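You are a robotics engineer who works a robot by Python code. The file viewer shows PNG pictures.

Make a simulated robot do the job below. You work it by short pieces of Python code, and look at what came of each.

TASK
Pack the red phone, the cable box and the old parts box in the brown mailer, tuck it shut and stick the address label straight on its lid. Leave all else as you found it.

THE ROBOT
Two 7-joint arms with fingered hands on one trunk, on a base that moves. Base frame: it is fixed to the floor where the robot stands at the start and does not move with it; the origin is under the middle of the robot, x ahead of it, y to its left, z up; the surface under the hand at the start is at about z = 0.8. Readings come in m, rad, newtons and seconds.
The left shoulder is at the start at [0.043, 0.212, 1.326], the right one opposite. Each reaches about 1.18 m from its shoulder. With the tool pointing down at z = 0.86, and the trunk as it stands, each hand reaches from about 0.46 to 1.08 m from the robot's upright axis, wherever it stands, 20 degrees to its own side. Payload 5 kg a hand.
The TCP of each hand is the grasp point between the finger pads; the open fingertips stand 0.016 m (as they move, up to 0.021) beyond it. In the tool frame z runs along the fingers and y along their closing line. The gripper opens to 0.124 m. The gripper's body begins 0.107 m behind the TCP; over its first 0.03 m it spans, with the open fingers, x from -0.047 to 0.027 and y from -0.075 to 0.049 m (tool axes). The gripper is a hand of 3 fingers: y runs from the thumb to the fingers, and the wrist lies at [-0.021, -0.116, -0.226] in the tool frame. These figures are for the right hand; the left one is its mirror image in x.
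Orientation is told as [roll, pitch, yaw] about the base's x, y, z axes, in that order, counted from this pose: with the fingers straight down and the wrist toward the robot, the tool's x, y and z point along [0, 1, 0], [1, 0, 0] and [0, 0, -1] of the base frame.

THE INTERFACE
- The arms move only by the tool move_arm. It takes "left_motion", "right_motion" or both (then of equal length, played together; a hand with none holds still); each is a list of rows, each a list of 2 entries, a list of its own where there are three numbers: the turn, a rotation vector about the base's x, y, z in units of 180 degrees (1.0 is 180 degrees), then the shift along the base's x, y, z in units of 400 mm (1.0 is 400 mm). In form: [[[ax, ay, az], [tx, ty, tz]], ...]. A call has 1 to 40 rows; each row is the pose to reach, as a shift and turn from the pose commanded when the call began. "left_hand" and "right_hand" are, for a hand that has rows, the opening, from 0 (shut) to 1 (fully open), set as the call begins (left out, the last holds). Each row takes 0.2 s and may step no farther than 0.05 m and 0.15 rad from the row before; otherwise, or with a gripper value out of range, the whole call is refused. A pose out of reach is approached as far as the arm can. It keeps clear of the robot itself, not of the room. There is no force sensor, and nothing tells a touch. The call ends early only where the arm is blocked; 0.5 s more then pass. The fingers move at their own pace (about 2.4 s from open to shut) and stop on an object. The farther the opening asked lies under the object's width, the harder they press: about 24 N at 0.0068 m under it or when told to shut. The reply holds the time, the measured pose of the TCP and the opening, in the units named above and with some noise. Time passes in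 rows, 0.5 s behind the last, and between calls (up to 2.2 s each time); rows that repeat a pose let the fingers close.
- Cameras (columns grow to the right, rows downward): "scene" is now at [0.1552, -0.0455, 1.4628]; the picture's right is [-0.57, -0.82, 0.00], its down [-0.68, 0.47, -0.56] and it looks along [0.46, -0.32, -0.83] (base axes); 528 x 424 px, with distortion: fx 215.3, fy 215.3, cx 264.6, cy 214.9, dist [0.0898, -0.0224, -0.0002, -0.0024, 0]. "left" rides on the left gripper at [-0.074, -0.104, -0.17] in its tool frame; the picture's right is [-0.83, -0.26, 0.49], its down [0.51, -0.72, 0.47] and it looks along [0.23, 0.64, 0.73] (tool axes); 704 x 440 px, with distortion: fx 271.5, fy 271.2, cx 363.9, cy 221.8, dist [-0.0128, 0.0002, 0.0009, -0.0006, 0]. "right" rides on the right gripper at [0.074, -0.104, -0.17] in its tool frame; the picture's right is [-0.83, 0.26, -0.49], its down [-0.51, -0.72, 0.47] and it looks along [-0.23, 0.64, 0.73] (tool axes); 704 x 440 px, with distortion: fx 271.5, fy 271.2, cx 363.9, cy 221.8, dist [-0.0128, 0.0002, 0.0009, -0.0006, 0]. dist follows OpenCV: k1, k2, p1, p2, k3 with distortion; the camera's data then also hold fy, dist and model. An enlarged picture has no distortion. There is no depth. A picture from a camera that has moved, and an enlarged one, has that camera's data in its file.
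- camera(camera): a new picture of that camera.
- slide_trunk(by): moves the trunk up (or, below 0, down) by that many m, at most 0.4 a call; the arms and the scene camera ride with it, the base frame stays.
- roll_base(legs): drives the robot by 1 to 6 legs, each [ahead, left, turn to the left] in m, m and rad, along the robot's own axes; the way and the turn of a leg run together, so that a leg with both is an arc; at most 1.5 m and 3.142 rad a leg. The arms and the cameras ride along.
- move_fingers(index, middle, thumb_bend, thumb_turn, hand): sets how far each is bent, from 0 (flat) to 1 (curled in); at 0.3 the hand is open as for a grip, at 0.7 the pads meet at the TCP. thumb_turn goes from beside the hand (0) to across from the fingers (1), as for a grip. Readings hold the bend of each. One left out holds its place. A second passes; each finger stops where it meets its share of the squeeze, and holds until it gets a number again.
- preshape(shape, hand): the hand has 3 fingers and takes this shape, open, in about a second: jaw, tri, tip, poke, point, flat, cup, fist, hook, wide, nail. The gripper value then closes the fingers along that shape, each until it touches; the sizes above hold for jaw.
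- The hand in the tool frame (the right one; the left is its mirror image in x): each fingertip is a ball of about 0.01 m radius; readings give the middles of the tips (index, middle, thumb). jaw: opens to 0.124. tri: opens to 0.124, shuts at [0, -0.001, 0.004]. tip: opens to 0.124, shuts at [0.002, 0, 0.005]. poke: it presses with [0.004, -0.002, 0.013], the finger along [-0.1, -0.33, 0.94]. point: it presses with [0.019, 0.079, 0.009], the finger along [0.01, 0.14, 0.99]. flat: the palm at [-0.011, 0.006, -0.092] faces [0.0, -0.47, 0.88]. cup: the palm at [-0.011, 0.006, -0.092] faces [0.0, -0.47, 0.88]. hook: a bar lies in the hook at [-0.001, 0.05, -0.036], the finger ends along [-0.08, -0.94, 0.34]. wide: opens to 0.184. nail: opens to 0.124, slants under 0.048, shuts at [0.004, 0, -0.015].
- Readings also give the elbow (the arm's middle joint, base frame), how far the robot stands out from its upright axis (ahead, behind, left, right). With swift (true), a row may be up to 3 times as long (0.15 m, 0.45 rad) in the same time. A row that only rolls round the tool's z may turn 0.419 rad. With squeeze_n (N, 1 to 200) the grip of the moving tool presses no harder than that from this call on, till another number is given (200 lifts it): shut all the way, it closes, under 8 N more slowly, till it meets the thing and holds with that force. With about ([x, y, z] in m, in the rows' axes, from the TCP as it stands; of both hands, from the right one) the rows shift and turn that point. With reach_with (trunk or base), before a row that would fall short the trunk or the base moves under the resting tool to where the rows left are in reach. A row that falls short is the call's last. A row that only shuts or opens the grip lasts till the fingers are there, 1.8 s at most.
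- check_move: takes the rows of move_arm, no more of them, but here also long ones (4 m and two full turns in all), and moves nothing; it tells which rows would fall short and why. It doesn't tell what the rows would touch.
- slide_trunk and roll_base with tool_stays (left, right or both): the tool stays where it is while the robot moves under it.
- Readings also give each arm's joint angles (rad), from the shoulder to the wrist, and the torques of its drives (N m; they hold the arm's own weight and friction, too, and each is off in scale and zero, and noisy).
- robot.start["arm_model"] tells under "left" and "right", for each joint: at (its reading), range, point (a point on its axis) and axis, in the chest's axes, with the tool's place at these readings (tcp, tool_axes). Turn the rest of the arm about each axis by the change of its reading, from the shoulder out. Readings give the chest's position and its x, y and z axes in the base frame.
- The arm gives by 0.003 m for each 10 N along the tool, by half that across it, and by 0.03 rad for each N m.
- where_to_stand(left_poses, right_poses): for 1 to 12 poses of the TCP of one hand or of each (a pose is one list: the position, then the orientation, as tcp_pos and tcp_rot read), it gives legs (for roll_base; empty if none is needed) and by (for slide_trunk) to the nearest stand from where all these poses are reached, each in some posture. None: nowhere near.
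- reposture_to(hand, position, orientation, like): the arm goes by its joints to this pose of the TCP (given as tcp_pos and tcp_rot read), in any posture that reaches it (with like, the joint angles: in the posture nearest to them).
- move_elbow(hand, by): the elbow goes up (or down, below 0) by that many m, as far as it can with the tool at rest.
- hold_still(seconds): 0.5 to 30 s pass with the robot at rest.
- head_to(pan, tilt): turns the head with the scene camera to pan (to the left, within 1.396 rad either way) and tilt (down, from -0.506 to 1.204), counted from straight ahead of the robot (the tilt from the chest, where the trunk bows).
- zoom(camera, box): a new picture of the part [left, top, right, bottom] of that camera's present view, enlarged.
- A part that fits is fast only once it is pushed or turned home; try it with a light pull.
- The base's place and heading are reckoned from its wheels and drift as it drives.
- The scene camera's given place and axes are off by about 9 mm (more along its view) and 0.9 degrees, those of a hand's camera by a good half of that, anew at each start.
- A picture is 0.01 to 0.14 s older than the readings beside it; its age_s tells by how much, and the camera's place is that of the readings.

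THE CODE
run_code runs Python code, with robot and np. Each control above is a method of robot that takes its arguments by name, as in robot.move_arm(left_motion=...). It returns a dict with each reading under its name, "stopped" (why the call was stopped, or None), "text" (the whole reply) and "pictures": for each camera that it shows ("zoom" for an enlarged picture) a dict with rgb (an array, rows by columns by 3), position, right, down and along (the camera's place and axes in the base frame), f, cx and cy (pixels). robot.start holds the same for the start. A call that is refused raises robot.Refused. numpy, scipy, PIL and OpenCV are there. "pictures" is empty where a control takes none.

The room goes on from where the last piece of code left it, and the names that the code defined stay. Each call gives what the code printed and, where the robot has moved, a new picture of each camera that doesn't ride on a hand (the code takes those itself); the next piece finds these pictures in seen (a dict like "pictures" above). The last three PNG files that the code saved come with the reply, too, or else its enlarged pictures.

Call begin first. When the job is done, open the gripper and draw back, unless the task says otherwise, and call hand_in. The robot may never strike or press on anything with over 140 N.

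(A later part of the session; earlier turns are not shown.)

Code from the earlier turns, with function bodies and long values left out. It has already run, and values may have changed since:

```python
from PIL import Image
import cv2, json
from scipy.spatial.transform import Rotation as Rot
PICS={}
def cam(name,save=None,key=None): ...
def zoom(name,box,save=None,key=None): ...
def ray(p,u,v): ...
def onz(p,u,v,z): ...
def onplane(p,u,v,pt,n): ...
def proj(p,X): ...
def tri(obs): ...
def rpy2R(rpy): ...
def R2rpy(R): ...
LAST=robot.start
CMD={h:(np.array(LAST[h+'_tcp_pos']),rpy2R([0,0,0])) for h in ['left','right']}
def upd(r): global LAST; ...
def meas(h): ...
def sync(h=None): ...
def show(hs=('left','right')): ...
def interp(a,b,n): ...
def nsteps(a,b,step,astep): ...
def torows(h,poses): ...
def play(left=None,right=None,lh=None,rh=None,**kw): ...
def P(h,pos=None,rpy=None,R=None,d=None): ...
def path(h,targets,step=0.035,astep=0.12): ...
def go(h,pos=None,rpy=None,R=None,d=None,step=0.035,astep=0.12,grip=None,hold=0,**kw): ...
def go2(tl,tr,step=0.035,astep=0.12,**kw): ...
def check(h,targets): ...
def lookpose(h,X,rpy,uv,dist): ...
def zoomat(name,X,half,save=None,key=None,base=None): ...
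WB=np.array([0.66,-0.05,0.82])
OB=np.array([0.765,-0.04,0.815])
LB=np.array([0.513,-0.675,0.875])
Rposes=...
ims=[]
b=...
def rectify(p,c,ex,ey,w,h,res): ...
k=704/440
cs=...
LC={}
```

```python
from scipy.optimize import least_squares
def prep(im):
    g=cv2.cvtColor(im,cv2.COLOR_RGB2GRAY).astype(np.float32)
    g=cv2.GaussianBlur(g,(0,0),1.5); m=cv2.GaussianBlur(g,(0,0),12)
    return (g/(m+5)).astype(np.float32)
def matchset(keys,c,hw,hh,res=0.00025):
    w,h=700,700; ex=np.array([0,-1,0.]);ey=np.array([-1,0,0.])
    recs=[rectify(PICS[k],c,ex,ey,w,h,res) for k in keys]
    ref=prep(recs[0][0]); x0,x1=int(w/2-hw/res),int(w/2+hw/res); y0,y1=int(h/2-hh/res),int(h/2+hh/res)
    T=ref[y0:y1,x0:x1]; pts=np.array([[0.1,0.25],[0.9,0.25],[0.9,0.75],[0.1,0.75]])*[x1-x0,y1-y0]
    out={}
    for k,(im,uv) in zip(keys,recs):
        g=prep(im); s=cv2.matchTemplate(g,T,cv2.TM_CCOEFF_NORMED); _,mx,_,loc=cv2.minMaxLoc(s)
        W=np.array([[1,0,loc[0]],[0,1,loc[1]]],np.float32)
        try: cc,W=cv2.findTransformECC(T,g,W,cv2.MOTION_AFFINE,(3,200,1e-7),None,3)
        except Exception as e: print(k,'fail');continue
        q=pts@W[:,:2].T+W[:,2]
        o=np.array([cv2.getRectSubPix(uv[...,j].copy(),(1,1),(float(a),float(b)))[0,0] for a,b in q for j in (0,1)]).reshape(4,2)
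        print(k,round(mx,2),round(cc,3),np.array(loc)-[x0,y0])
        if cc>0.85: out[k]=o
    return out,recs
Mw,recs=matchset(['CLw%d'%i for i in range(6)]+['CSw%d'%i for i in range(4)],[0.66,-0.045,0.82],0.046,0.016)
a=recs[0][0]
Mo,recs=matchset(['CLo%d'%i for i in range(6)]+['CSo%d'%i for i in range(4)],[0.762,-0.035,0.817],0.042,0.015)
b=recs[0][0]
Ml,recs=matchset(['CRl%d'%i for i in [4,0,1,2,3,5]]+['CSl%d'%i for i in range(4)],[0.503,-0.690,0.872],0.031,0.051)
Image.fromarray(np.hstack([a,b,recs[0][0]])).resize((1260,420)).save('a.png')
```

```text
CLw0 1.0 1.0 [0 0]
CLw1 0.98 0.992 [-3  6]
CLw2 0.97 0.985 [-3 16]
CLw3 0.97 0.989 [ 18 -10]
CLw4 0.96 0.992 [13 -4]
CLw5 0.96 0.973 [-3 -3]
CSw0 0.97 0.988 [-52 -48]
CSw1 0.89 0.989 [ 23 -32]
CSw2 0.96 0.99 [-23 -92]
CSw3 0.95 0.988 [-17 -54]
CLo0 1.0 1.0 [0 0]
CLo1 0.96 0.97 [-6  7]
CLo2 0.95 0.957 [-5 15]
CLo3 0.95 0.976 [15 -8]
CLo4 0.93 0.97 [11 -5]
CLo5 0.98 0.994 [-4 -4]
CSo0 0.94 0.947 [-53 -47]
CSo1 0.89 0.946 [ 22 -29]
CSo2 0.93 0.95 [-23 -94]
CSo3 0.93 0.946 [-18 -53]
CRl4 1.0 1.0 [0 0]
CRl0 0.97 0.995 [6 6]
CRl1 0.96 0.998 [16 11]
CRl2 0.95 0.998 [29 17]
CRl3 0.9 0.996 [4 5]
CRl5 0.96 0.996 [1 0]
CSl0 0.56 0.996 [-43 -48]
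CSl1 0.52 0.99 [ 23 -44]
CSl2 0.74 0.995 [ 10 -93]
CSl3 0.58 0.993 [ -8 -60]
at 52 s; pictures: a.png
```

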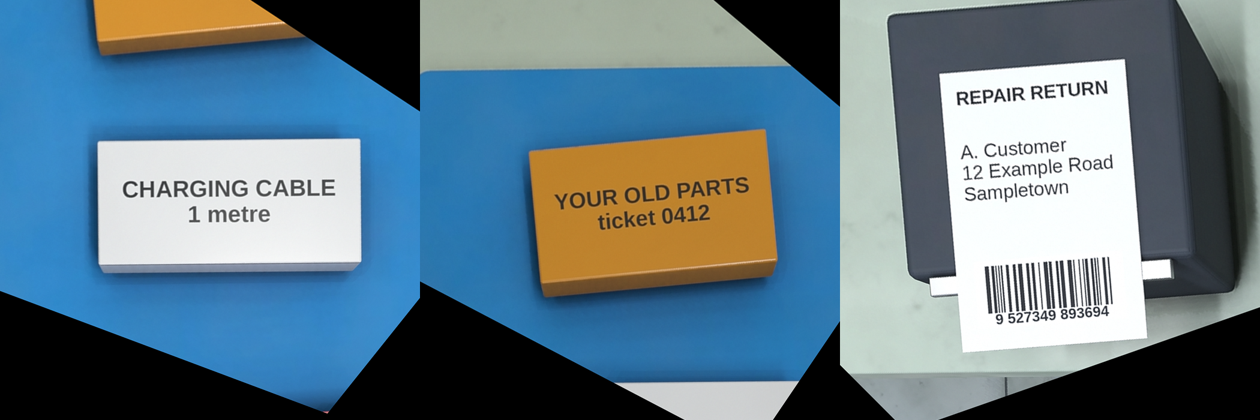

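```python
def corr(p,x):
    C=np.stack([p['right'],p['down'],p['along']],1); U,_,Vt=np.linalg.svd(C); C=U@Vt
    q=dict(p); q['position']=np.array(p['position'])+C@x[:3]; C2=C@Rot.from_rotvec(x[3:6]).as_matrix()
    q['right'],q['down'],q['along']=C2.T; return q
def pj(p,X):
    Y=X-p['position']; zz=Y@p['along']; return np.stack([p['f']*(Y@p['right'])/zz+p['cx'],p['f']*(Y@p['down'])/zz+p['cy']],1),zz
sets=[Mw,Mo,Ml]
X0=[np.array([onz(PICS[list(M)[0]],u,v,z) for u,v in M[list(M)[0]]]) for M,z in zip(sets,[0.82,0.817,0.872])]
ci={'L':0,'R':1,'S':2}
def res(x,ret=False):
    out=[];d={}
    for j,M in enumerate(sets):
        X=x[18+12*j:30+12*j].reshape(4,3)
        for k,o in M.items():
            c=ci[k[1]]; p=corr(PICS[k],x[6*c:6*c+6]); uv,zz=pj(p,X)
            e=(uv-o)*zz[:,None]/p['f']; d[k]=e.mean(0)*1000; out.append(e.ravel()/(0.0005 if c<2 else 0.001))
    pr=np.array([0.004]*3+[0.007]*3+[0.004]*3+[0.007]*3+[0.008]*3+[0.012]*3)
    out.append(x[:18]/pr)
    return d if ret else np.concatenate(out)
x0=np.concatenate([np.zeros(18)]+[X.ravel() for X in X0])
s=least_squares(res,x0,x_scale=0.01)
cov=np.linalg.inv(s.jac.T@s.jac); sd=np.sqrt(np.diag(cov))
for c in range(3): print(s.x[6*c:6*c+3]*1000,np.degrees(s.x[6*c+3:6*c+6]),'sd',sd[6*c:6*c+3]*1000)
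for k,v in res(s.x,True).items(): print(k,v.round(2),end='; ')
print(s.x[18:].reshape(-1,3), sd[18:21])
```

```text
[ 1.817  -4.2566 -7.3494] [-0.3763 -1.0267  0.5699] sd [0.9759 1.2767 0.919 ]
[ 2.7681 -0.4153  4.0135] [ 0.1756  0.0139 -0.6711] sd [1.4778 1.7613 1.41  ]
[  3.3902  -4.3691 -21.7152] [-0.4191  0.0733  0.1572] sd [1.2114 1.2127 0.639 ]
CLw0 [-0.42 -0.14]; CLw1 [ 0.43 -0.73]; CLw2 [0.05 0.01]; CLw3 [-0.97  0.5 ]; CLw4 [-0.34  0.14]; CLw5 [0.63 0.52]; CSw0 [0.39 0.19]; CSw1 [0.13 0.13]; CSw2 [-0.01  0.62]; CSw3 [0.22 0.05]; CLo0 [-0.38 -0.36]; CLo1 [ 0.89 -0.46]; CLo2 [0.28 0.4 ]; CLo3 [-0.33  0.25]; CLo4 [-0.24 -0.2 ]; CLo5 [0.39 0.06]; CSo0 [ 0.35 -0.19]; CSo1 [-0.07 -0.08]; CSo2 [-0.25  0.25]; CSo3 [ 0.02 -0.33]; CRl4 [-0.33 -0.18]; CRl0 [-0.04 -0.  ]; CRl1 [-0.25 -0.26]; CRl2 [-0.09 -0.35]; CRl3 [0.43 0.81]; CRl5 [ 0.29 -0.02]; CSl0 [0.11 0.1 ]; CSl1 [-0.1  -0.53]; CSl2 [-0.68  0.09]; CSl3 [-0.1  -0.32]; [[ 0.6666 -0.0055  0.8267]
 [ 0.6668 -0.079   0.8261]
 [ 0.6508 -0.079   0.826 ]
 [ 0.6506 -0.0055  0.8267]
 [ 0.7692  0.0019  0.8228]
 [ 0.7691 -0.0655  0.8224]
 [ 0.754  -0.0656  0.8224]
 [ 0.7541  0.0018  0.8228]
 [ 0.5287 -0.6716  0.8753]
 [ 0.5293 -0.7205  0.8754]
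 [ 0.4794 -0.7209  0.8748]
 [ 0.4788 -0.672   0.8747]] [0.0003 0.0002 0.0005]
at 52 s; pictures: none, as the robot has not moved
```

```python
CAL={'left':s.x[0:6].copy(),'right':s.x[6:12].copy(),'scene':s.x[12:18].copy()}
RAW=dict(PICS)
for k in list(PICS):
    if k[0]=='C': PICS[k]=corr(RAW[k],CAL[{'L':'left','R':'right','S':'scene'}[k[1]]])
def cam(name,save=None,key=None):
    p=corr(robot.camera(camera=name)['pictures'][name],CAL[name])
    if save: Image.fromarray(p['rgb']).save(save)
    if key: PICS[key]=p
    return p
def zoom(name,box,save=None,key=None):
    p=corr(robot.zoom(camera=name,box=[int(b) for b in box])['pictures']['zoom'],CAL[name])
    if save: Image.fromarray(p['rgb']).save(save)
    if key: PICS[key]=p
    return p
PH=np.array([0.53,-0.045,0.815]); MB=np.array([0.60,-0.37,0.9])
zoomat('scene',PH,0.09,'a.png','Sph')
zoomat('scene',MB,0.19,'b.png','Smb')
p,R=lookpose('left',PH,[0,-45,-10],(500,260),0.36); print(p)
check('left',[(p,R)])
```

```text
[0.4168 0.0873 0.9117]
every row is in reach
left fingertips at the last pose, as now bent (base frame): [[0.468, 0.07, 0.96], [0.473, 0.095, 0.96], [0.368, 0.097, 0.861]]
at 52 s; pictures: scene, a.png, b.png
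```

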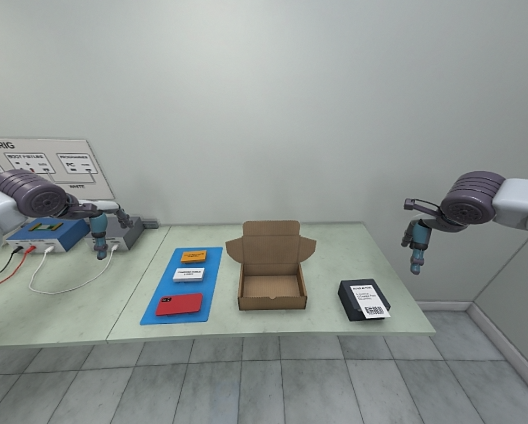

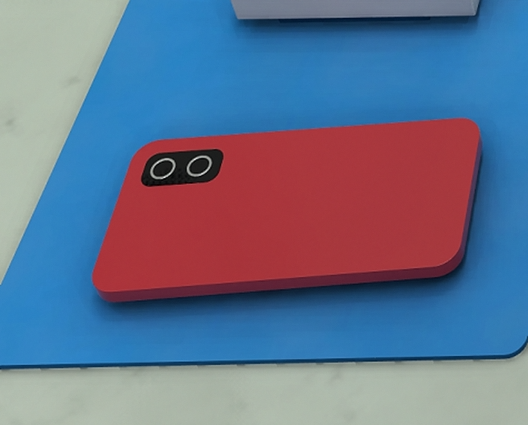

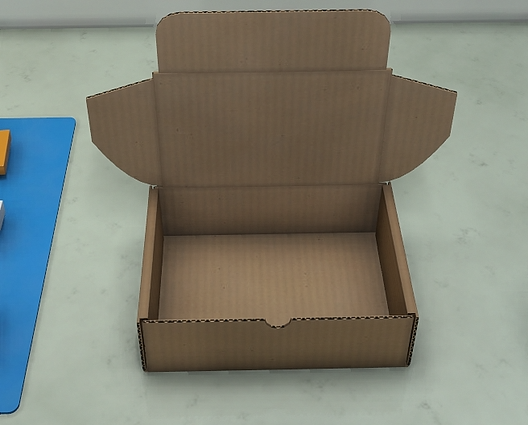

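```python
go('left',[0.42,0.09,1.0],R=R); go('left',p+[0,0,0.01],hold=3)
b=cam('left',None,'Lp0'); zoomat('left',PH,0.075,'a.png','Lp0z',base=b)
zoomat('left',MB+[0,0,0.02],0.2,'b.png','Lp0m',base=b)
Image.fromarray(b['rgb']).save('c.png')
```

```text
at 57 s; pictures: scene, a.png, b.png, c.png
```

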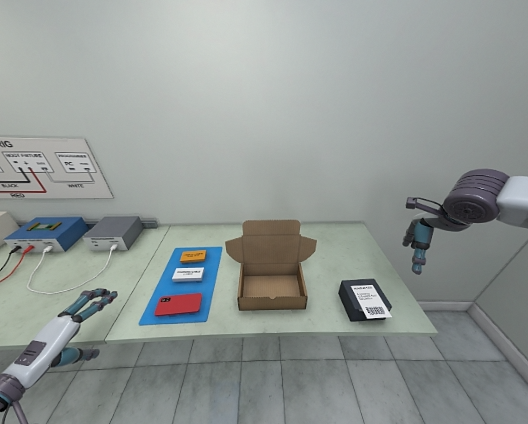

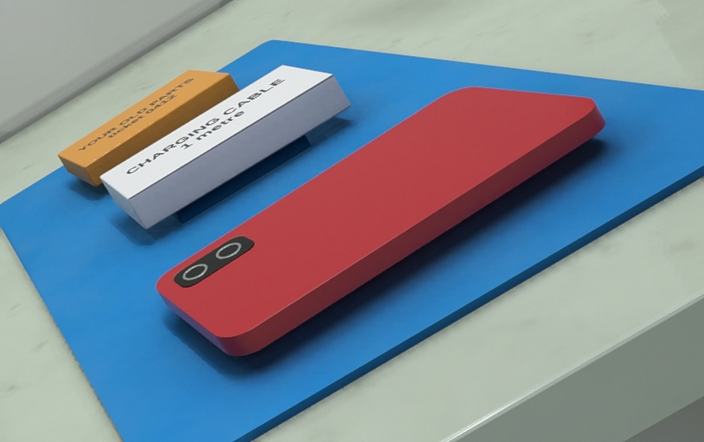

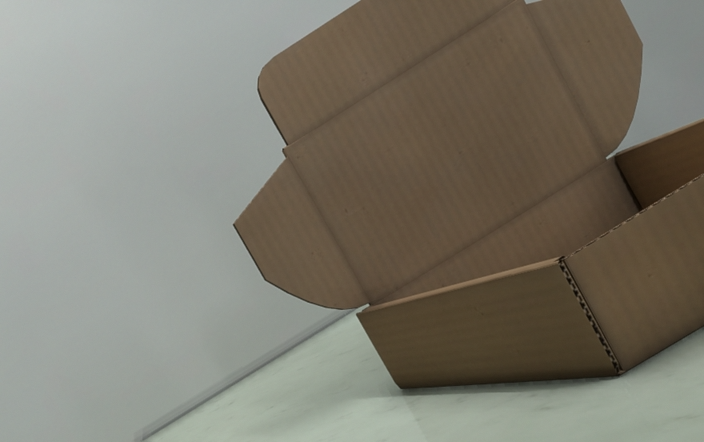

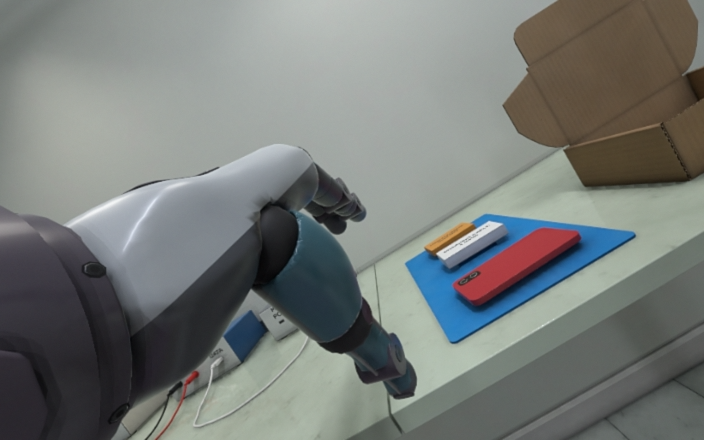

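```python
go('left',[0.45,0.05,1.05],rpy=[0,-20,0])
p,R=lookpose('left',PH,[0,0,15],(500,330),0.36); print(p)
go('left',p,R=R,hold=3); b=cam('left',None,'Lp1'); zoomat('left',PH,0.09,None,'Lp1z',base=b)
pl,Rl=lookpose('left',[0.63,-0.37,0.92],[0,-20,-60],(500,220),0.42); print(pl)
pr,Rr=lookpose('right',[0.63,-0.37,0.92],[0,-20,60],(204,220),0.42); print(pr)
im,_=rectify(PICS['Lp1z'],[0.53,-0.04,0.818],[0,-1,0],[-1,0,0],800,600,0.00025)
Image.fromarray(im).save('a.png')
for nm,a,b_ in [('lens1',(162,167),(195,272)),('lens2',(198,164),(229,250))]: print(nm,*tri([(PICS['Sph'],*a),(PICS['Lp0z'],*b_)]))
```

```text
[0.5473 0.0308 0.9985]
[ 0.6802 -0.1665  1.0734]
[ 0.7076 -0.5737  1.0809]
lens1 [0.553  0.0066 0.8172] [0.0001 0.0001]
lens2 [ 0.554  -0.0084  0.8174] [0.0001 0.0001]
at 60 s; pictures: scene, a.png
```

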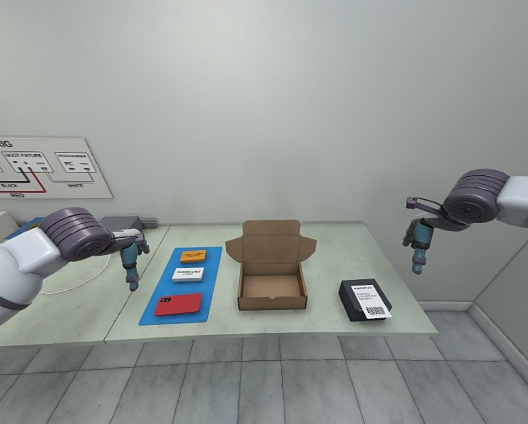

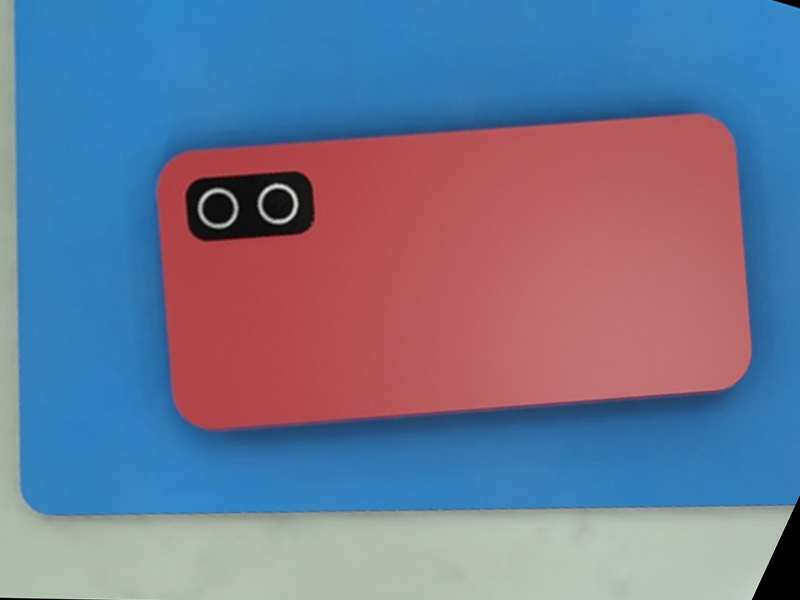

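```python
pl,Rl=lookpose('left',[0.63,-0.37,0.92],[0,-25,-60],(490,230),0.52); print(pl)
pr,Rr=lookpose('right',[0.63,-0.37,0.92],[0,-25,60],(214,230),0.52); print(pr)
go2((pl,Rl),(pr,Rr)); upd(robot.hold_still(seconds=0.6))
b=cam('left',None,'Lm1'); zoomat('left',[0.63,-0.37,0.93],0.2,'a.png','Lm1z',base=b)
b=cam('right',None,'Rm1'); zoomat('right',[0.63,-0.37,0.93],0.2,'b.png','Rm1z',base=b)
show()
```

```text
[ 0.6309 -0.0912  1.1266]
[ 0.6653 -0.6509  1.1378]
left pos [ 0.6326 -0.0896  1.1274] rpy [ -0.1 -25.  -60. ] err mm [1.7 1.6 0.8] deg [-0.   0.1 -0. ] w 0.124 bend [0.3, 0.3, 0.3, 0.97]
right pos [ 0.6661 -0.6516  1.1363] rpy [  0.2 -25.4  59.8] err mm [ 0.8 -0.7 -1.5] deg [ 0.4 -0.1 -0.1] w 0.1238 bend [0.3, 0.3, 0.3, 0.97]
at 65 s; pictures: scene, a.png, b.png
```

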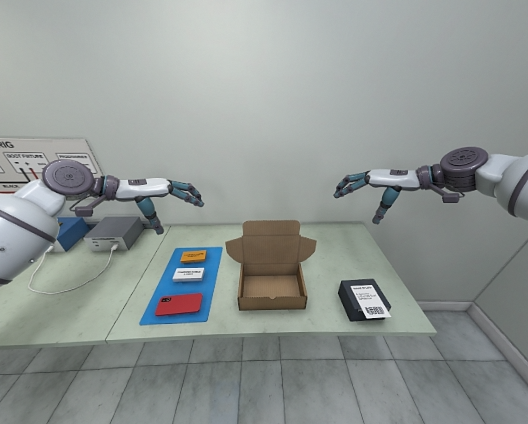

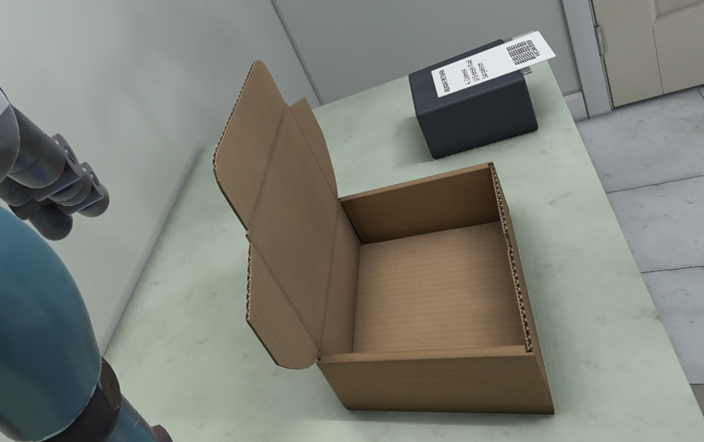

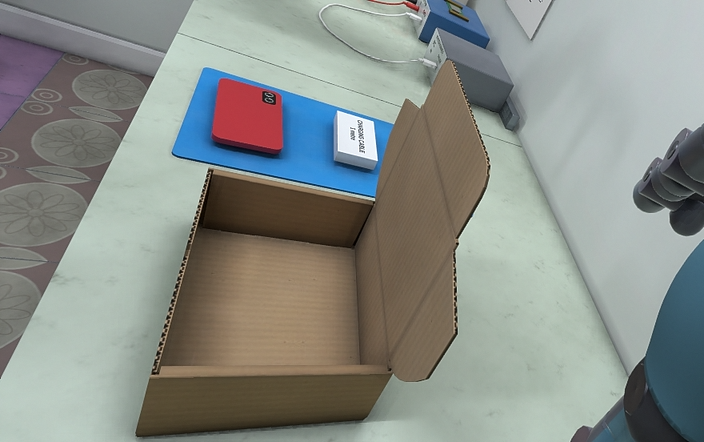

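```python
A=PICS['Lm1z'];B=PICS['Rm1z'];C=PICS['Smb'];D=PICS['Lp0m']
pts={'FL top out':[(A,533,353),(B,209,168),(C,138,320),(D,562,259)],
'FR top out':[(A,492,162),(B,152,375),(C,418,315)],
'FL bot':[(A,554,414),(C,143,372),(D,622,376)],
'FR bot':[(B,137,436),(C,410,365)],
'BL top out':[(A,317,362),(C,149,186),(D,357,313)],
'BR top out':[(B,391,374),(C,391,183),(A,341,199)],
'BL bot':[(A,349,409),(D,401,388)],
'BL floor in':[(B,355,247),(C,163,236)],
'BR floor in':[(A,361,243),(C,376,232)],
'wingL tip top':[(A,247,318),(B,406,98),(C,87,97),(D,234,225)],
'wingL tip low':[(A,277,364),(C,91,141),(D,265,280)],
'wingR tip top':[(A,305,97),(B,457,333),(C,457,91)],
'wingR tip low':[(B,427,379),(C,451,136),(D,643,44)],
'lid TL':[(A,246,235),(C,153,73),(D,283,150)],
'lid TR':[(B,457,247),(C,391,69)],
}
for n,o in pts.items(): print(n,*tri(o))
zoomat('left',[0.52,-0.26,0.87],0.04,'a.png')
zoomat('left',[0.67,-0.26,0.88],0.04,'b.png')
zoomat('scene',[0.67,-0.26,1.0],0.06,'c.png')
```

```text
FL top out [ 0.518  -0.2617  0.87  ] [0.0012 0.0016 0.0006 0.0017]
FR top out [ 0.5228 -0.4945  0.8689] [0.0019 0.0018 0.0022]
FL bot [ 0.5199 -0.2619  0.7947] [0.0018 0.0017 0.0005]
FR bot [ 0.5223 -0.4961  0.7989] [0.0018 0.0018]
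BL top out [ 0.6692 -0.2589  0.8683] [0.0021 0.0009 0.0016]
BR top out [ 0.671  -0.4928  0.8683] [0.0024 0.0024 0.0016]
BL bot [ 0.6699 -0.2599  0.7955] [0.0018 0.0018]
BL floor in [ 0.6639 -0.268   0.8038] [0.003 0.003]
BR floor in [ 0.6712 -0.4868  0.7972] [0.0016 0.0016]
wingL tip top [ 0.6644 -0.2096  0.9868] [0.0027 0.0038 0.0016 0.0053]
wingL tip low [ 0.6672 -0.2096  0.932 ] [0.0028 0.0014 0.0017]
wingR tip top [ 0.671  -0.5417  0.9865] [0.002  0.0021 0.002 ]
wingR tip low [ 0.6738 -0.5417  0.9289] [0.0038 0.0047 0.003 ]
lid TL [ 0.6682 -0.2722  1.0123] [0.0029 0.0009 0.0024]
lid TR [ 0.6689 -0.4811  1.015 ] [0.0004 0.0004]
at 65 s; pictures: a.png, b.png, c.png
```

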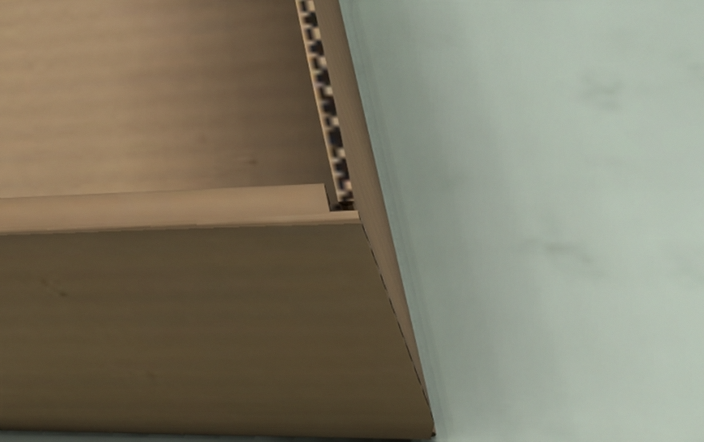

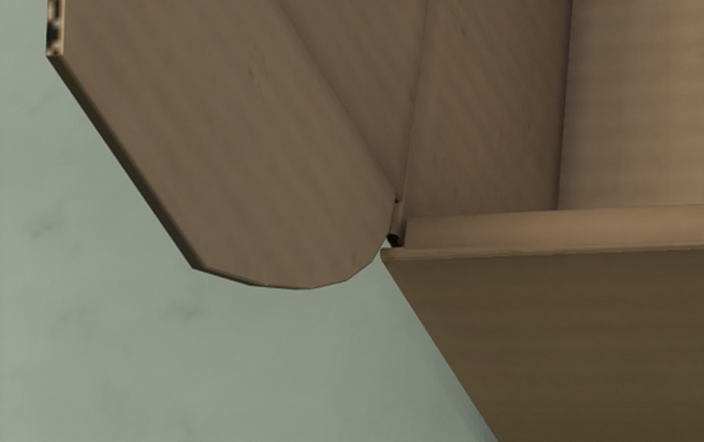

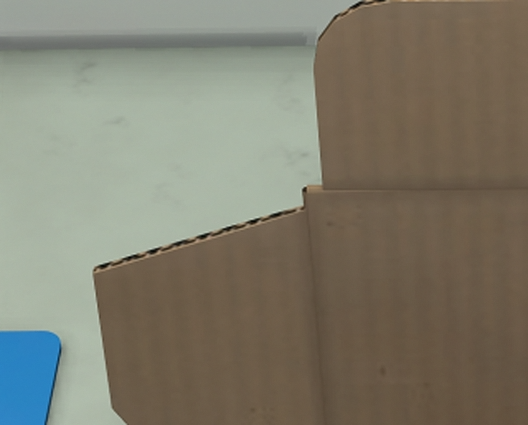

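```python
def rawzoomat(name,X,half,key):
    b=cam(name); X=np.array(X,float); uv=proj(b,X)[0]; dist=np.dot(X-b['position'],b['along'])
    hp=max(half*b['f']/dist,12); H_,W_=b['rgb'].shape[:2]; asp=W_/H_
    bx=[max(0,uv[0]-hp*asp),max(0,uv[1]-hp),min(W_,uv[0]+hp*asp),min(H_,uv[1]+hp)]
    p=robot.zoom(camera=name,box=[int(v) for v in bx])['pictures']['zoom']; RAW[key]=p; PICS[key]=corr(p,CAL[name]); return p
rawzoomat('left',[0.503,-0.69,0.875],0.09,'CLl0'); rawzoomat('right',WB,0.08,'CRw0')
rawzoomat('scene',[0.503,-0.69,0.875],0.10,'CSl4'); rawzoomat('scene',WB,0.09,'CSw4')
# second pair of views
pl,Rl=lookpose('left',[0.55,-0.55,0.88],[0,-10,-35],(560,230),0.56); print(pl)
pr,Rr=lookpose('right',[0.60,-0.2,0.85],[0,-10,35],(144,230),0.58); print(pr)
```

```text
[ 0.5639 -0.2729  1.1884]
[ 0.6393 -0.4981  1.176 ]
at 65 s; pictures: 137_zoom.png, 139_zoom.png, 141_zoom.png
```

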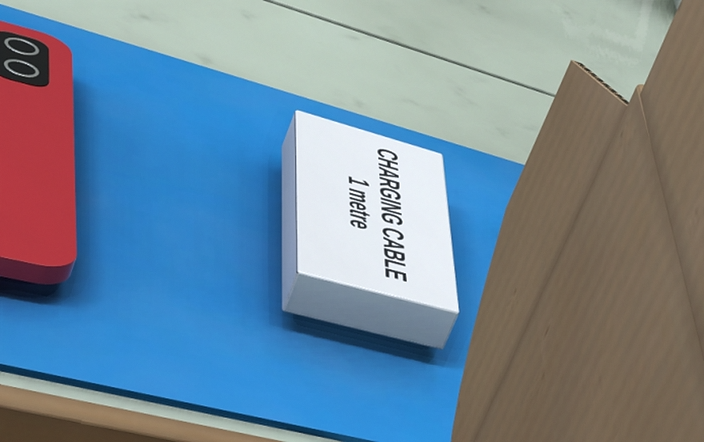

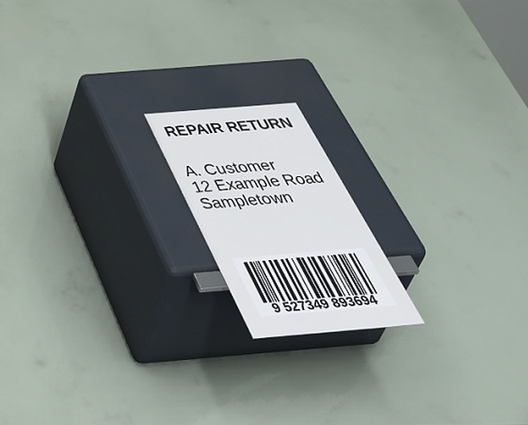

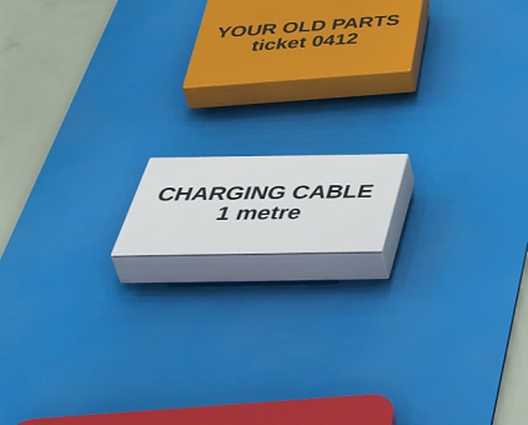

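```python
go('right',[0.60,-0.72,1.15],rpy=[0,0,20])
go('left',pl,R=Rl,hold=4); rawzoomat('left',[0.503,-0.69,0.875],0.09,'CLl1'); b=cam('left',None,'Lm2'); zoomat('left',[0.6,-0.38,0.9],0.17,'a.png','Lm2z',base=b)
go('left',[0.58,0.08,1.12],rpy=[0,0,0])
go('right',pr+[-0.03,0,0],R=Rr,hold=4); rawzoomat('right',WB,0.08,'CRw1'); b=cam('right',None,'Rm2'); zoomat('right',[0.6,-0.38,0.9],0.17,'b.png','Rm2z',base=b)
go('right',[0.55,-0.72,1.12],rpy=[0,0,0])
Mw,recs=matchset(['CLw%d'%i for i in range(6)]+['CSw%d'%i for i in range(5)]+['CRw0','CRw1'],[0.659,-0.043,0.826],0.046,0.016)
Mo,recs=matchset(['CLo%d'%i for i in range(6)]+['CSo%d'%i for i in range(4)],[0.762,-0.033,0.8225],0.042,0.015)
Ml,recs=matchset(['CRl%d'%i for i in [4,0,1,2,3,5]]+['CSl%d'%i for i in range(5)]+['CLl0','CLl1'],[0.503,-0.695,0.875],0.031,0.051)
```

```text
CLw0 1.0 1.0 [0 0]
CLw1 0.98 0.995 [-4 -2]
CLw2 0.96 0.987 [ 0 -1]
CLw3 0.9 0.993 [3 0]
CLw4 0.96 0.995 [ 1 -1]
CLw5 0.96 0.973 [-3 -3]
CSw0 0.96 0.991 [-4 -3]
CSw1 0.98 0.993 [-2 -3]
CSw2 0.98 0.993 [-3 -5]
CSw3 0.97 0.992 [-3 -2]
CSw4 0.98 0.992 [-3 -2]
CRw0 0.85 0.991 [-35  -9]
CRw1 0.91 0.993 [-4  0]
CLo0 1.0 1.0 [0 0]
CLo1 0.98 0.986 [-3 -6]
CLo2 0.94 0.982 [ 2 -3]
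CLo3 0.94 0.986 [ 1 -2]
CLo4 0.96 0.986 [ 0 -1]
CLo5 0.99 0.997 [-2 -3]
CSo0 0.93 0.969 [-2 -1]
CSo1 0.94 0.969 [-1 -2]
CSo2 0.95 0.972 [ 0 -4]
CSo3 0.94 0.969 [ 0 -1]
CRl4 1.0 1.0 [0 0]
CRl0 0.96 0.99 [-1  0]
CRl1 0.95 0.998 [ 0 -1]
CRl2 0.94 0.997 [ 0 -1]
CRl3 0.9 0.995 [-6 -2]
CRl5 0.95 0.996 [-3  0]
CSl0 0.8 0.994 [-3 -1]
CSl1 0.79 0.989 [-4  2]
CSl2 0.79 0.993 [ 0 -1]
CSl3 0.81 0.992 [-3  1]
CSl4 0.8 0.993 [-3  1]
CLl0 0.5 0.94 [-58 -26]
CLl1 0.6 0.98 [-39   0]
at 77 s; pictures: scene, a.png, b.png
```

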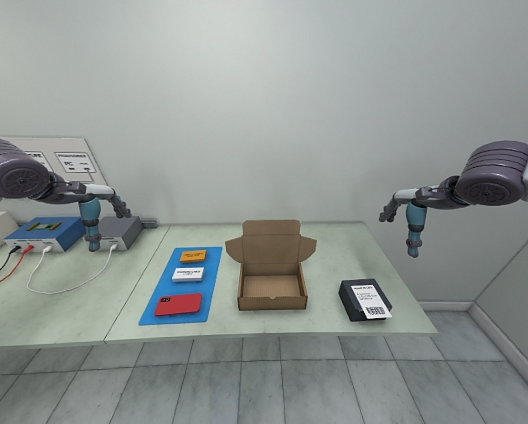

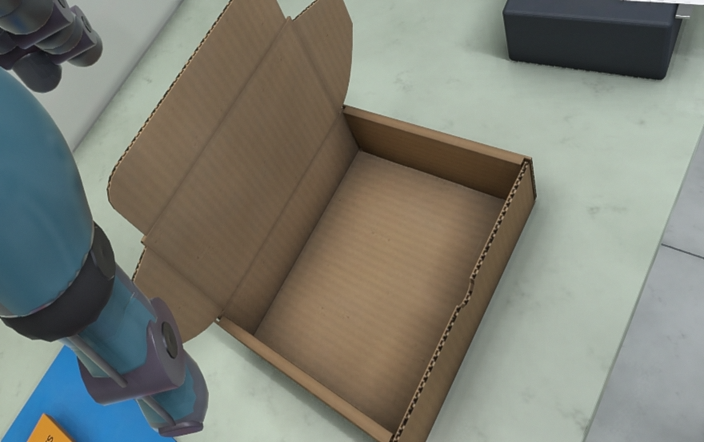

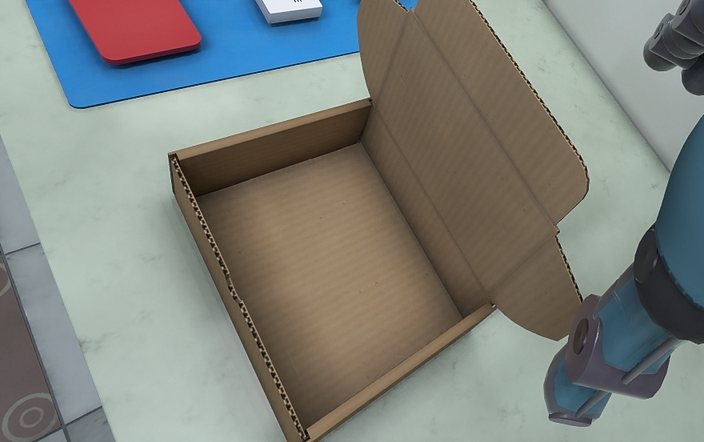

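```python
def corr(p,x):
    C=np.stack([p['right'],p['down'],p['along']],1); U,_,Vt=np.linalg.svd(C); C=U@Vt
    q=dict(p); q['position']=np.array(p['position'])+C@x[:3]; C2=C@Rot.from_rotvec(x[3:6]).as_matrix()
    q['right'],q['down'],q['along']=C2.T
    if len(x)>6:
        q['f']=p['f']*(1+x[6])
        if 'fy' in p: q['fy']=p['fy']*(1+x[6])
    return q
sets=[Mw,Mo,Ml]
X0=[np.array([onz(PICS[list(M)[0]],u,v,z) for u,v in M[list(M)[0]]]) for M,z in zip(sets,[0.826,0.8225,0.875])]
for fs in [1e-5,0.01]:
    def res(x,ret=False):
        out=[];d={}
        for j,M in enumerate(sets):
            X=x[21+12*j:33+12*j].reshape(4,3)
            for k,o in M.items():
                c=ci[k[1]]; p=corr(RAW[k],x[7*c:7*c+7]); uv,zz=pj(p,X)
                e=(uv-o)*zz[:,None]/p['f']; d[k]=e.mean(0)*1000; out.append((e/(0.0015*zz[:,None])).ravel())
        pr=np.array(([0.004]*3+[0.007]*3+[fs])*2+[0.008,0.008,0.015]+[0.012]*3+[fs])
        out.append(x[:21]/pr)
        return d if ret else np.concatenate(out)
    s=least_squares(res,np.concatenate([np.zeros(21)]+[X.ravel() for X in X0]),x_scale=0.01)
    print('cost',s.cost)
    for c in range(3): print(s.x[7*c:7*c+3]*1000,np.degrees(s.x[7*c+3:7*c+6]),s.x[7*c+6])
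    for k,v in res(s.x,True).items(): print(k,v.round(1),end='; ')
    print('\n',s.x[21:].reshape(3,4,3).mean(1))
    globals()['sol%d'%(fs>1e-3)]=s.x.copy()
```

```text
cost 112.09644487466447
[-3.1857  0.886  -7.5181] [ 0.275  -0.4563 -0.0139] -4.452661508835675e-08
[ 4.1877 -1.7255  5.1568] [-0.1643 -0.2057 -0.4197] 4.381479064772269e-09
[  3.2263  -3.4483 -22.5235] [-0.3065  0.0652  0.1683] -1.505806294168046e-09
CLw0 [-0.3 -0.5]; CLw1 [ 0.9 -0.8]; CLw2 [0.2 0.2]; CLw3 [-1.3  0.4]; CLw4 [-0.5  0.5]; CLw5 [0.6 0.5]; CSw0 [0.6 0.2]; CSw1 [-0.   0.1]; CSw2 [-0.   0.5]; CSw3 [0.3 0. ]; CSw4 [0.3 0. ]; CRw0 [-0.8  1.3]; CRw1 [ 0.7 -1.1]; CLo0 [-0.3 -0.4]; CLo1 [ 1.1 -0.8]; CLo2 [0.  0.3]; CLo3 [-1.3  0.5]; CLo4 [-0.2  0.6]; CLo5 [0.5 0.2]; CSo0 [ 0.6 -0.2]; CSo1 [-0.2 -0.2]; CSo2 [-0.2  0.1]; CSo3 [ 0.1 -0.4]; CRl4 [-0.5 -0.1]; CRl0 [-0. -0.]; CRl1 [-0.5 -0.4]; CRl2 [ 0.1 -0.1]; CRl3 [0.4 0.8]; CRl5 [ 0.4 -0.1]; CSl0 [ 0.1 -0.1]; CSl1 [-0.2 -0.1]; CSl2 [-0.5  0.2]; CSl3 [-0.2 -0.2]; CSl4 [ 0.  -0.1]; CLl0 [1.8 0.1]; CLl1 [-1. -1.]; 
 [[ 0.6592 -0.0425  0.8275]
 [ 0.7624 -0.0327  0.824 ]
 [ 0.5032 -0.6944  0.8752]]
cost 109.44069098705388
[-2.1519 -0.1058 -4.4815] [ 0.1398 -0.6704 -0.0094] -0.011594775534898303
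[ 4.3175 -1.5405  4.9854] [-0.1471 -0.249  -0.4049] 0.001749939880290593
[  3.1937  -3.439  -22.3648] [-0.3056  0.0685  0.1697] -0.00017550609324733983
CLw0 [-0.2 -0.4]; CLw1 [ 0.9 -0.7]; CLw2 [0.2 0.3]; CLw3 [-1.3  0.4]; CLw4 [-0.4  0.5]; CLw5 [0.6 0.5]; CSw0 [0.6 0.1]; CSw1 [-0.1  0.1]; CSw2 [0.  0.5]; CSw3 [0.3 0. ]; CSw4 [ 0.4 -0. ]; CRw0 [-0.8  1.3]; CRw1 [ 0.6 -1.1]; CLo0 [-0.4 -0.5]; CLo1 [ 1.2 -0.7]; CLo2 [-0.   0.2]; CLo3 [-1.2  0.4]; CLo4 [-0.4  0.6]; CLo5 [0.5 0.1]; CSo0 [ 0.6 -0.2]; CSo1 [-0.2 -0.1]; CSo2 [-0.2  0.1]; CSo3 [ 0.1 -0.3]; CRl4 [-0.5 -0.1]; CRl0 [-0. -0.]; CRl1 [-0.5 -0.4]; CRl2 [ 0.1 -0.1]; CRl3 [0.4 0.8]; CRl5 [ 0.4 -0. ]; CSl0 [ 0.1 -0.1]; CSl1 [-0.2 -0.1]; CSl2 [-0.5  0.2]; CSl3 [-0.2 -0.2]; CSl4 [-0.  -0.1]; CLl0 [1.5 0.3]; CLl1 [-0.8 -1. ]; 
 [[ 0.6592 -0.0425  0.8275]
 [ 0.7626 -0.0327  0.8238]
 [ 0.5032 -0.6944  0.8751]]
at 77 s; pictures: none, as the robot has not moved
```

```python
def uncorr(p,x):
    C2=np.stack([p['right'],p['down'],p['along']],1); C=C2@Rot.from_rotvec(-x[3:6]).as_matrix()
    q=dict(p); q['position']=p['position']-C@x[:3]; q['right'],q['down'],q['along']=C.T; return q
OLD=dict(CAL); CAL={'left':sol0[0:6].copy(),'right':sol0[7:13].copy(),'scene':sol0[14:20].copy()}
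nm={'L':'left','R':'right','S':'scene'}
for k in list(PICS):
    if k[0]=='C': PICS[k]=corr(RAW[k],CAL[nm[k[1]]])
    elif k not in RAW: PICS[k]=corr(uncorr(PICS[k],OLD[nm[k[0]]]),CAL[nm[k[0]]])
A=PICS['Lm1z'];B=PICS['Rm1z'];C=PICS['Smb'];D=PICS['Lp0m'];E=PICS['Lm2z'];F=PICS['Rm2z']
pts={'FL top out':[(A,533,353),(B,209,168),(C,138,320),(D,562,259),(F,169,153)],
'FR top out':[(A,492,162),(B,152,375),(C,418,315),(E,532,158)],
'FL bot':[(A,554,414),(C,143,372),(D,622,376)],
'FR bot':[(B,137,436),(C,410,365),(E,536,197)],
'BL top out':[(A,317,362),(C,149,186),(D,357,313),(E,216,321)],
'BR top out':[(B,391,374),(C,391,183),(F,496,308)],
'BL bot':[(A,349,409),(D,401,388)],
'BL floor in':[(B,355,247),(C,163,236),(F,361,141)],
'BR floor in':[(A,361,243),(C,376,232),(E,358,151)],
'wingL tip top':[(A,247,318),(B,406,98),(C,87,97),(D,234,225)],
'wingL tip low':[(A,277,364),(C,91,141),(D,265,280)],
'wingR tip top':[(A,305,97),(B,457,333),(C,457,91)],
'wingR tip low':[(B,427,379),(C,451,136),(D,643,44)],
'lid TL':[(A,246,235),(C,153,73),(D,283,150),(E,141,239)],
'lid TR':[(B,457,247),(C,391,69),(F,559,231)],
}
for n,o in pts.items(): print(n,*tri(o))
print('lens',tri([(PICS['Sph'],162,167),(PICS['Lp0z'],195,272)]))
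ims=[rectify(PICS[k],c,[0,-1,0],[-1,0,0],700,400,0.00025)[0] for k,c in [('Lp1z',[0.5375,-0.0536,0.818]),('CLw5',[0.659,-0.0425,0.8275]),('CLo5',[0.762,-0.033,0.824])]]
Image.fromarray(np.vstack(ims)).save('a.png')
im=rectify(C,[0.669,-0.377,0.95],[0,-1,0],[0,0,-1],800,640,0.0005)[0]; Image.fromarray(im).save('b.png')
```

```text
FL top out [ 0.5169 -0.2628  0.8714] [0.0009 0.0009 0.0013 0.001  0.0014]
FR top out [ 0.5198 -0.4949  0.8722] [0.0009 0.0014 0.001  0.0027]
FL bot [ 0.5179 -0.2623  0.7975] [0.0018 0.0014 0.0007]
FR bot [ 0.5204 -0.4963  0.801 ] [0.0019 0.0005 0.0014]
BL top out [ 0.6657 -0.2594  0.8717] [0.0016 0.0007 0.0009 0.0017]
BR top out [ 0.6698 -0.4943  0.8716] [0.0011 0.0013 0.0009]
BL bot [ 0.6668 -0.2612  0.799 ] [0.0012 0.0012]
BL floor in [ 0.6642 -0.2689  0.8033] [0.0023 0.002  0.0018]
BR floor in [ 0.6653 -0.4833  0.8048] [0.0023 0.0017 0.0025]
wingL tip top [ 0.6643 -0.2101  0.988 ] [0.0017 0.0021 0.0008 0.0028]
wingL tip low [ 0.6654 -0.2096  0.9347] [0.0019 0.0014 0.0007]
wingR tip top [ 0.6692 -0.5426  0.9893] [0.0012 0.0016 0.0004]
wingR tip low [ 0.6696 -0.5434  0.9343] [0.0025 0.0017 0.001 ]
lid TL [ 0.6661 -0.2719  1.0152] [0.0013 0.0008 0.0006 0.0003]
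lid TR [ 0.6697 -0.4815  1.0152] [0.0005 0.0006 0.0011]
lens (array([0.5534, 0.0071, 0.8174]), array([0.0001, 0.0001]))
at 77 s; pictures: a.png, b.png
```

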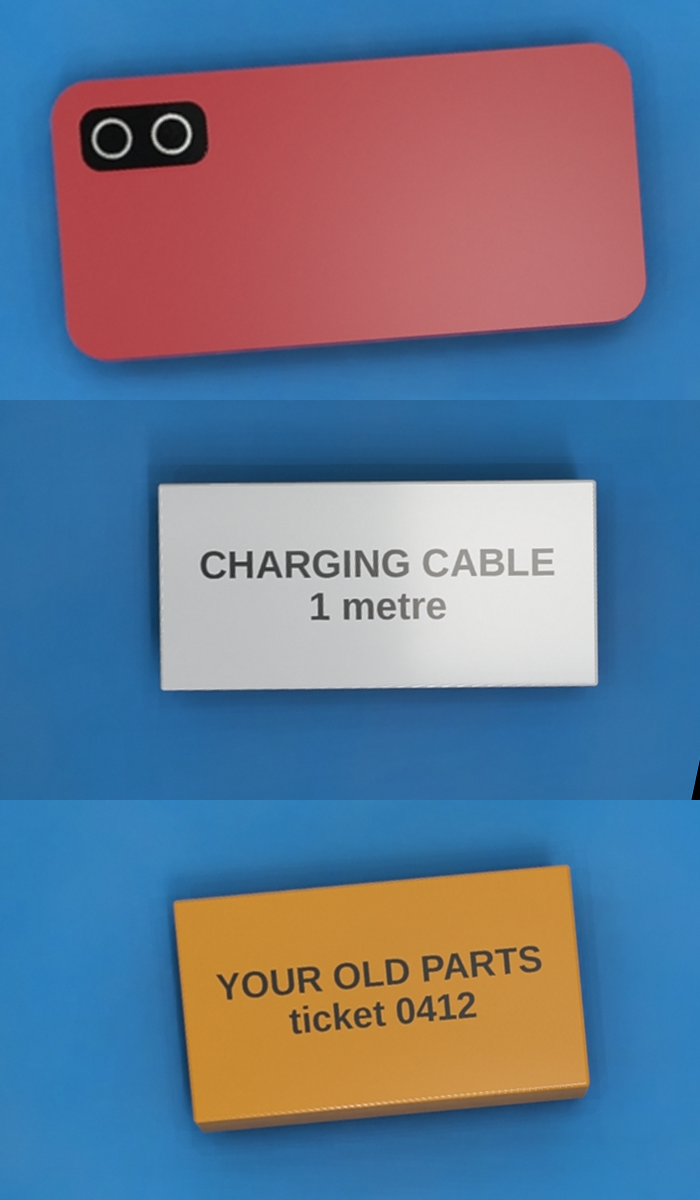

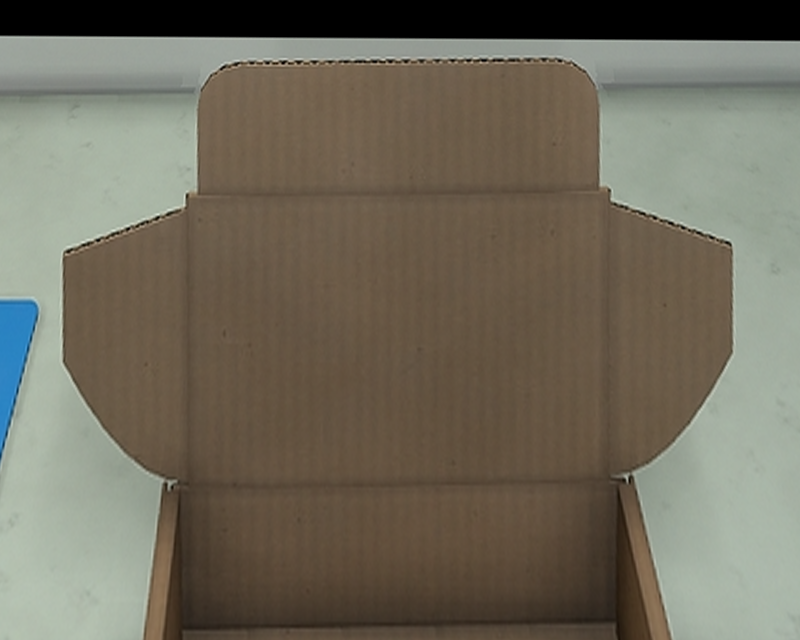

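```python
sc=cam('scene'); print(sc['position'])
tp=np.array([0.45,-0.22,1.15])
# tool x along the view ray, tool y to the right
Rv=rpy2R(np.radians([0,0,-90])); Rv=Rot.from_euler('y',30,degrees=True).as_matrix()@Rv
print(Rv, np.degrees(R2rpy(Rv)))
check('left',[(tp,Rv)])
```

```text
[ 0.0771 -0.3497  1.5101]
[[ 0.866  0.    -0.5  ]
 [ 0.    -1.     0.   ]
 [-0.5   -0.    -0.866]] [-30.   0. -90.]
every row is in reach
left fingertips at the last pose, as now bent (base frame): [[0.441, -0.29, 1.152], [0.462, -0.291, 1.139], [0.449, -0.147, 1.15]]
at 77 s; pictures: scene
```

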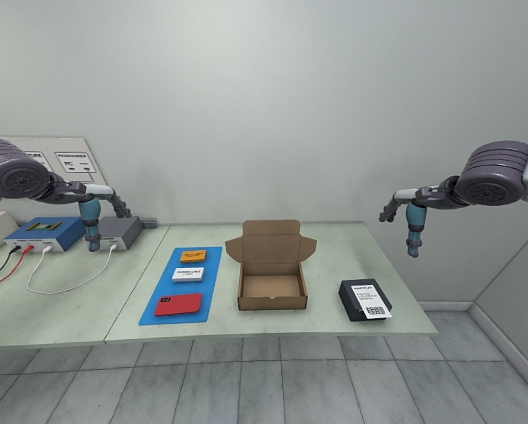

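```python
go('left',[0.48,-0.05,1.19],rpy=[-15,0,-45]); go('left',[0.48,-0.33,1.19],R=Rv,hold=3)
def outline(h='left',camn='scene',axes='yz',lab=''):
    p,R=meas(h); z=zoomat(camn,p+R@[0,0,-0.07],0.15)
    res=0.0005
    if axes=='yz': im,_=rectify(z,p+R@[0,0,-0.07],R[:,1],R[:,2],520,440,res)
    else: im,_=rectify(z,p+R@[0,0,-0.07],R[:,0],R[:,2],520,440,res)
    im=im.copy(); ov=im.copy()
    for a in np.arange(-0.12,0.121,0.02):
        u=int(round(260+a/res)); cv2.line(ov,(u,0),(u,440),(255,0,0) if abs(a)<1e-6 else (0,0,0),1); cv2.putText(im,'%d'%round(a*1000),(u-12,12),0,0.35,(0,0,255),1)
    for a in np.arange(-0.16,0.041,0.02):
        v=int(round(220+(a+0.07)/res)); cv2.line(ov,(0,v),(520,v),(255,0,0) if abs(a)<1e-6 else (0,0,0),1); cv2.putText(im,'%d'%round(a*1000),(0,v+4),0,0.35,(0,0,255),1)
    im=cv2.addWeighted(im,0.75,ov,0.25,0)
    for t in LAST[h+'_fingertips']:
        cv2.circle(im,(int(260+t[1 if axes=='yz' else 0]/res),int(220+(t[2]+0.07)/res)),2,(255,255,0),-1)
    cv2.putText(im,lab,(40,430),0,0.6,(255,0,0),2)
    return im
def setgrip(h,g,n=1,**kw): return play(**{h:[CMD[h]]*n,('lh' if h=='left' else 'rh'):g},**kw)
ims=[]
for g in [1.0,0.66,0.45,0.0]:
    setgrip('left',g); upd(robot.hold_still(seconds=0.6)); print(g,LAST['left_gripper_width'],LAST['left_bend'],LAST['left_fingertips']); ims.append(outline(lab='jaw %.2f'%g))
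Image.fromarray(np.vstack([np.hstack(ims[:2]),np.hstack(ims[2:])])).save('a.png')
```

```text
1.0 0.124 [0.3, 0.3, 0.3, 0.97] [[-0.0089, 0.0711, 0.0035], [0.0161, 0.0721, 0.0051], [-0.0004, -0.0719, 0.0021]]
0.66 0.0839 [0.43, 0.44, 0.43, 0.99] [[-0.0083, 0.0512, 0.0051], [0.0148, 0.05, 0.005], [-0.0008, -0.0516, 0.0038]]
0.45 0.0554 [0.52, 0.52, 0.52, 1.0] [[-0.0076, 0.0371, 0.0047], [0.0148, 0.0372, 0.0051], [0.0, -0.0383, 0.0046]]
0.0 0.0 [0.7, 0.71, 0.7, 1.0] [[-0.0088, 0.0059, 0.005], [0.0155, 0.0026, 0.0043], [0.0002, -0.0049, 0.003]]
at 90 s; pictures: scene, a.png
```

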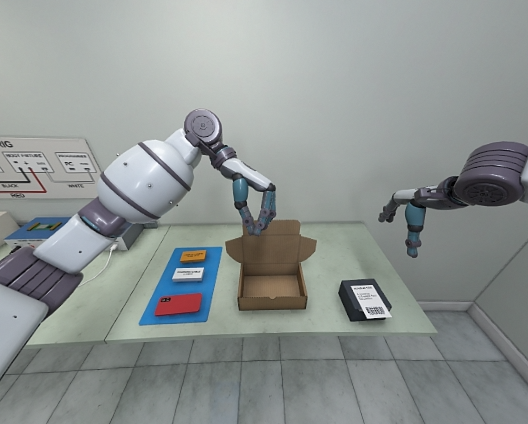

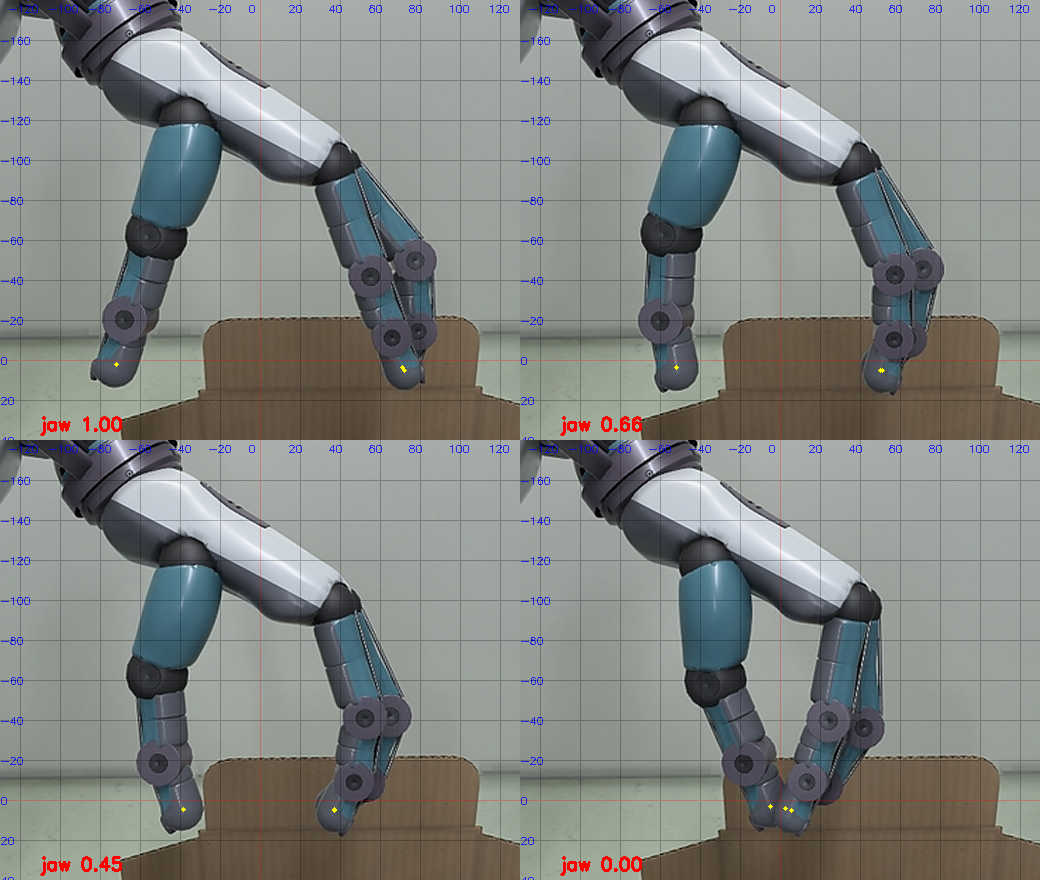

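```python
ims=[]
for sh,g in [('tip',0.62),('tip',0.0),('wide',0.84),('nail',0.62),('tri',0.62),('poke',None)]:
    if LAST['left_shape']!=sh: upd(robot.preshape(shape=sh,hand='left'))
    if g is not None: setgrip('left',g)
    upd(robot.hold_still(seconds=0.6)); print(sh,g,LAST['left_gripper_width'],LAST['left_bend'],LAST['left_fingertips']); ims.append(outline(lab='%s %s'%(sh,g)))
Image.fromarray(np.vstack([np.hstack(ims[:3]),np.hstack(ims[3:])])).save('a.png')
```

```text
tip 0.62 0.0757 [0.45, 0.93, 0.46, 1.0] [[0.0001, 0.0483, 0.0047], [0.0124, -0.0059, -0.0573], [-0.0007, -0.0498, 0.0034]]
tip 0.0 0.0 [0.7, 0.98, 0.71, 1.0] [[-0.0045, 0.0045, 0.0048], [0.0132, -0.004, -0.065], [0.0007, -0.009, 0.0026]]
wide 0.84 0.1529 [0.23, 0.23, 0.0, 1.0] [[-0.0081, 0.0868, -0.0051], [0.0162, 0.0873, -0.0048], [0.0009, -0.0878, -0.0067]]
nail 0.62 0.0741 [0.44, 0.93, 0.45, 1.0] [[0.0003, 0.0478, 0.0054], [0.0125, -0.004, -0.0555], [0.0, -0.0488, 0.0044]]
tri 0.62 0.0772 [0.45, 0.45, 0.45, 0.99] [[-0.0121, 0.0475, 0.005], [0.0131, 0.0482, 0.0047], [0.0006, -0.0489, 0.0039]]
poke None 0.0001 [0.73, 0.93, 1.0, 0.83] [[-0.0059, -0.0071, 0.0009], [0.0128, -0.0032, -0.057], [-0.0216, 0.0038, -0.0439]]
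at 111 s; pictures: scene, a.png
```

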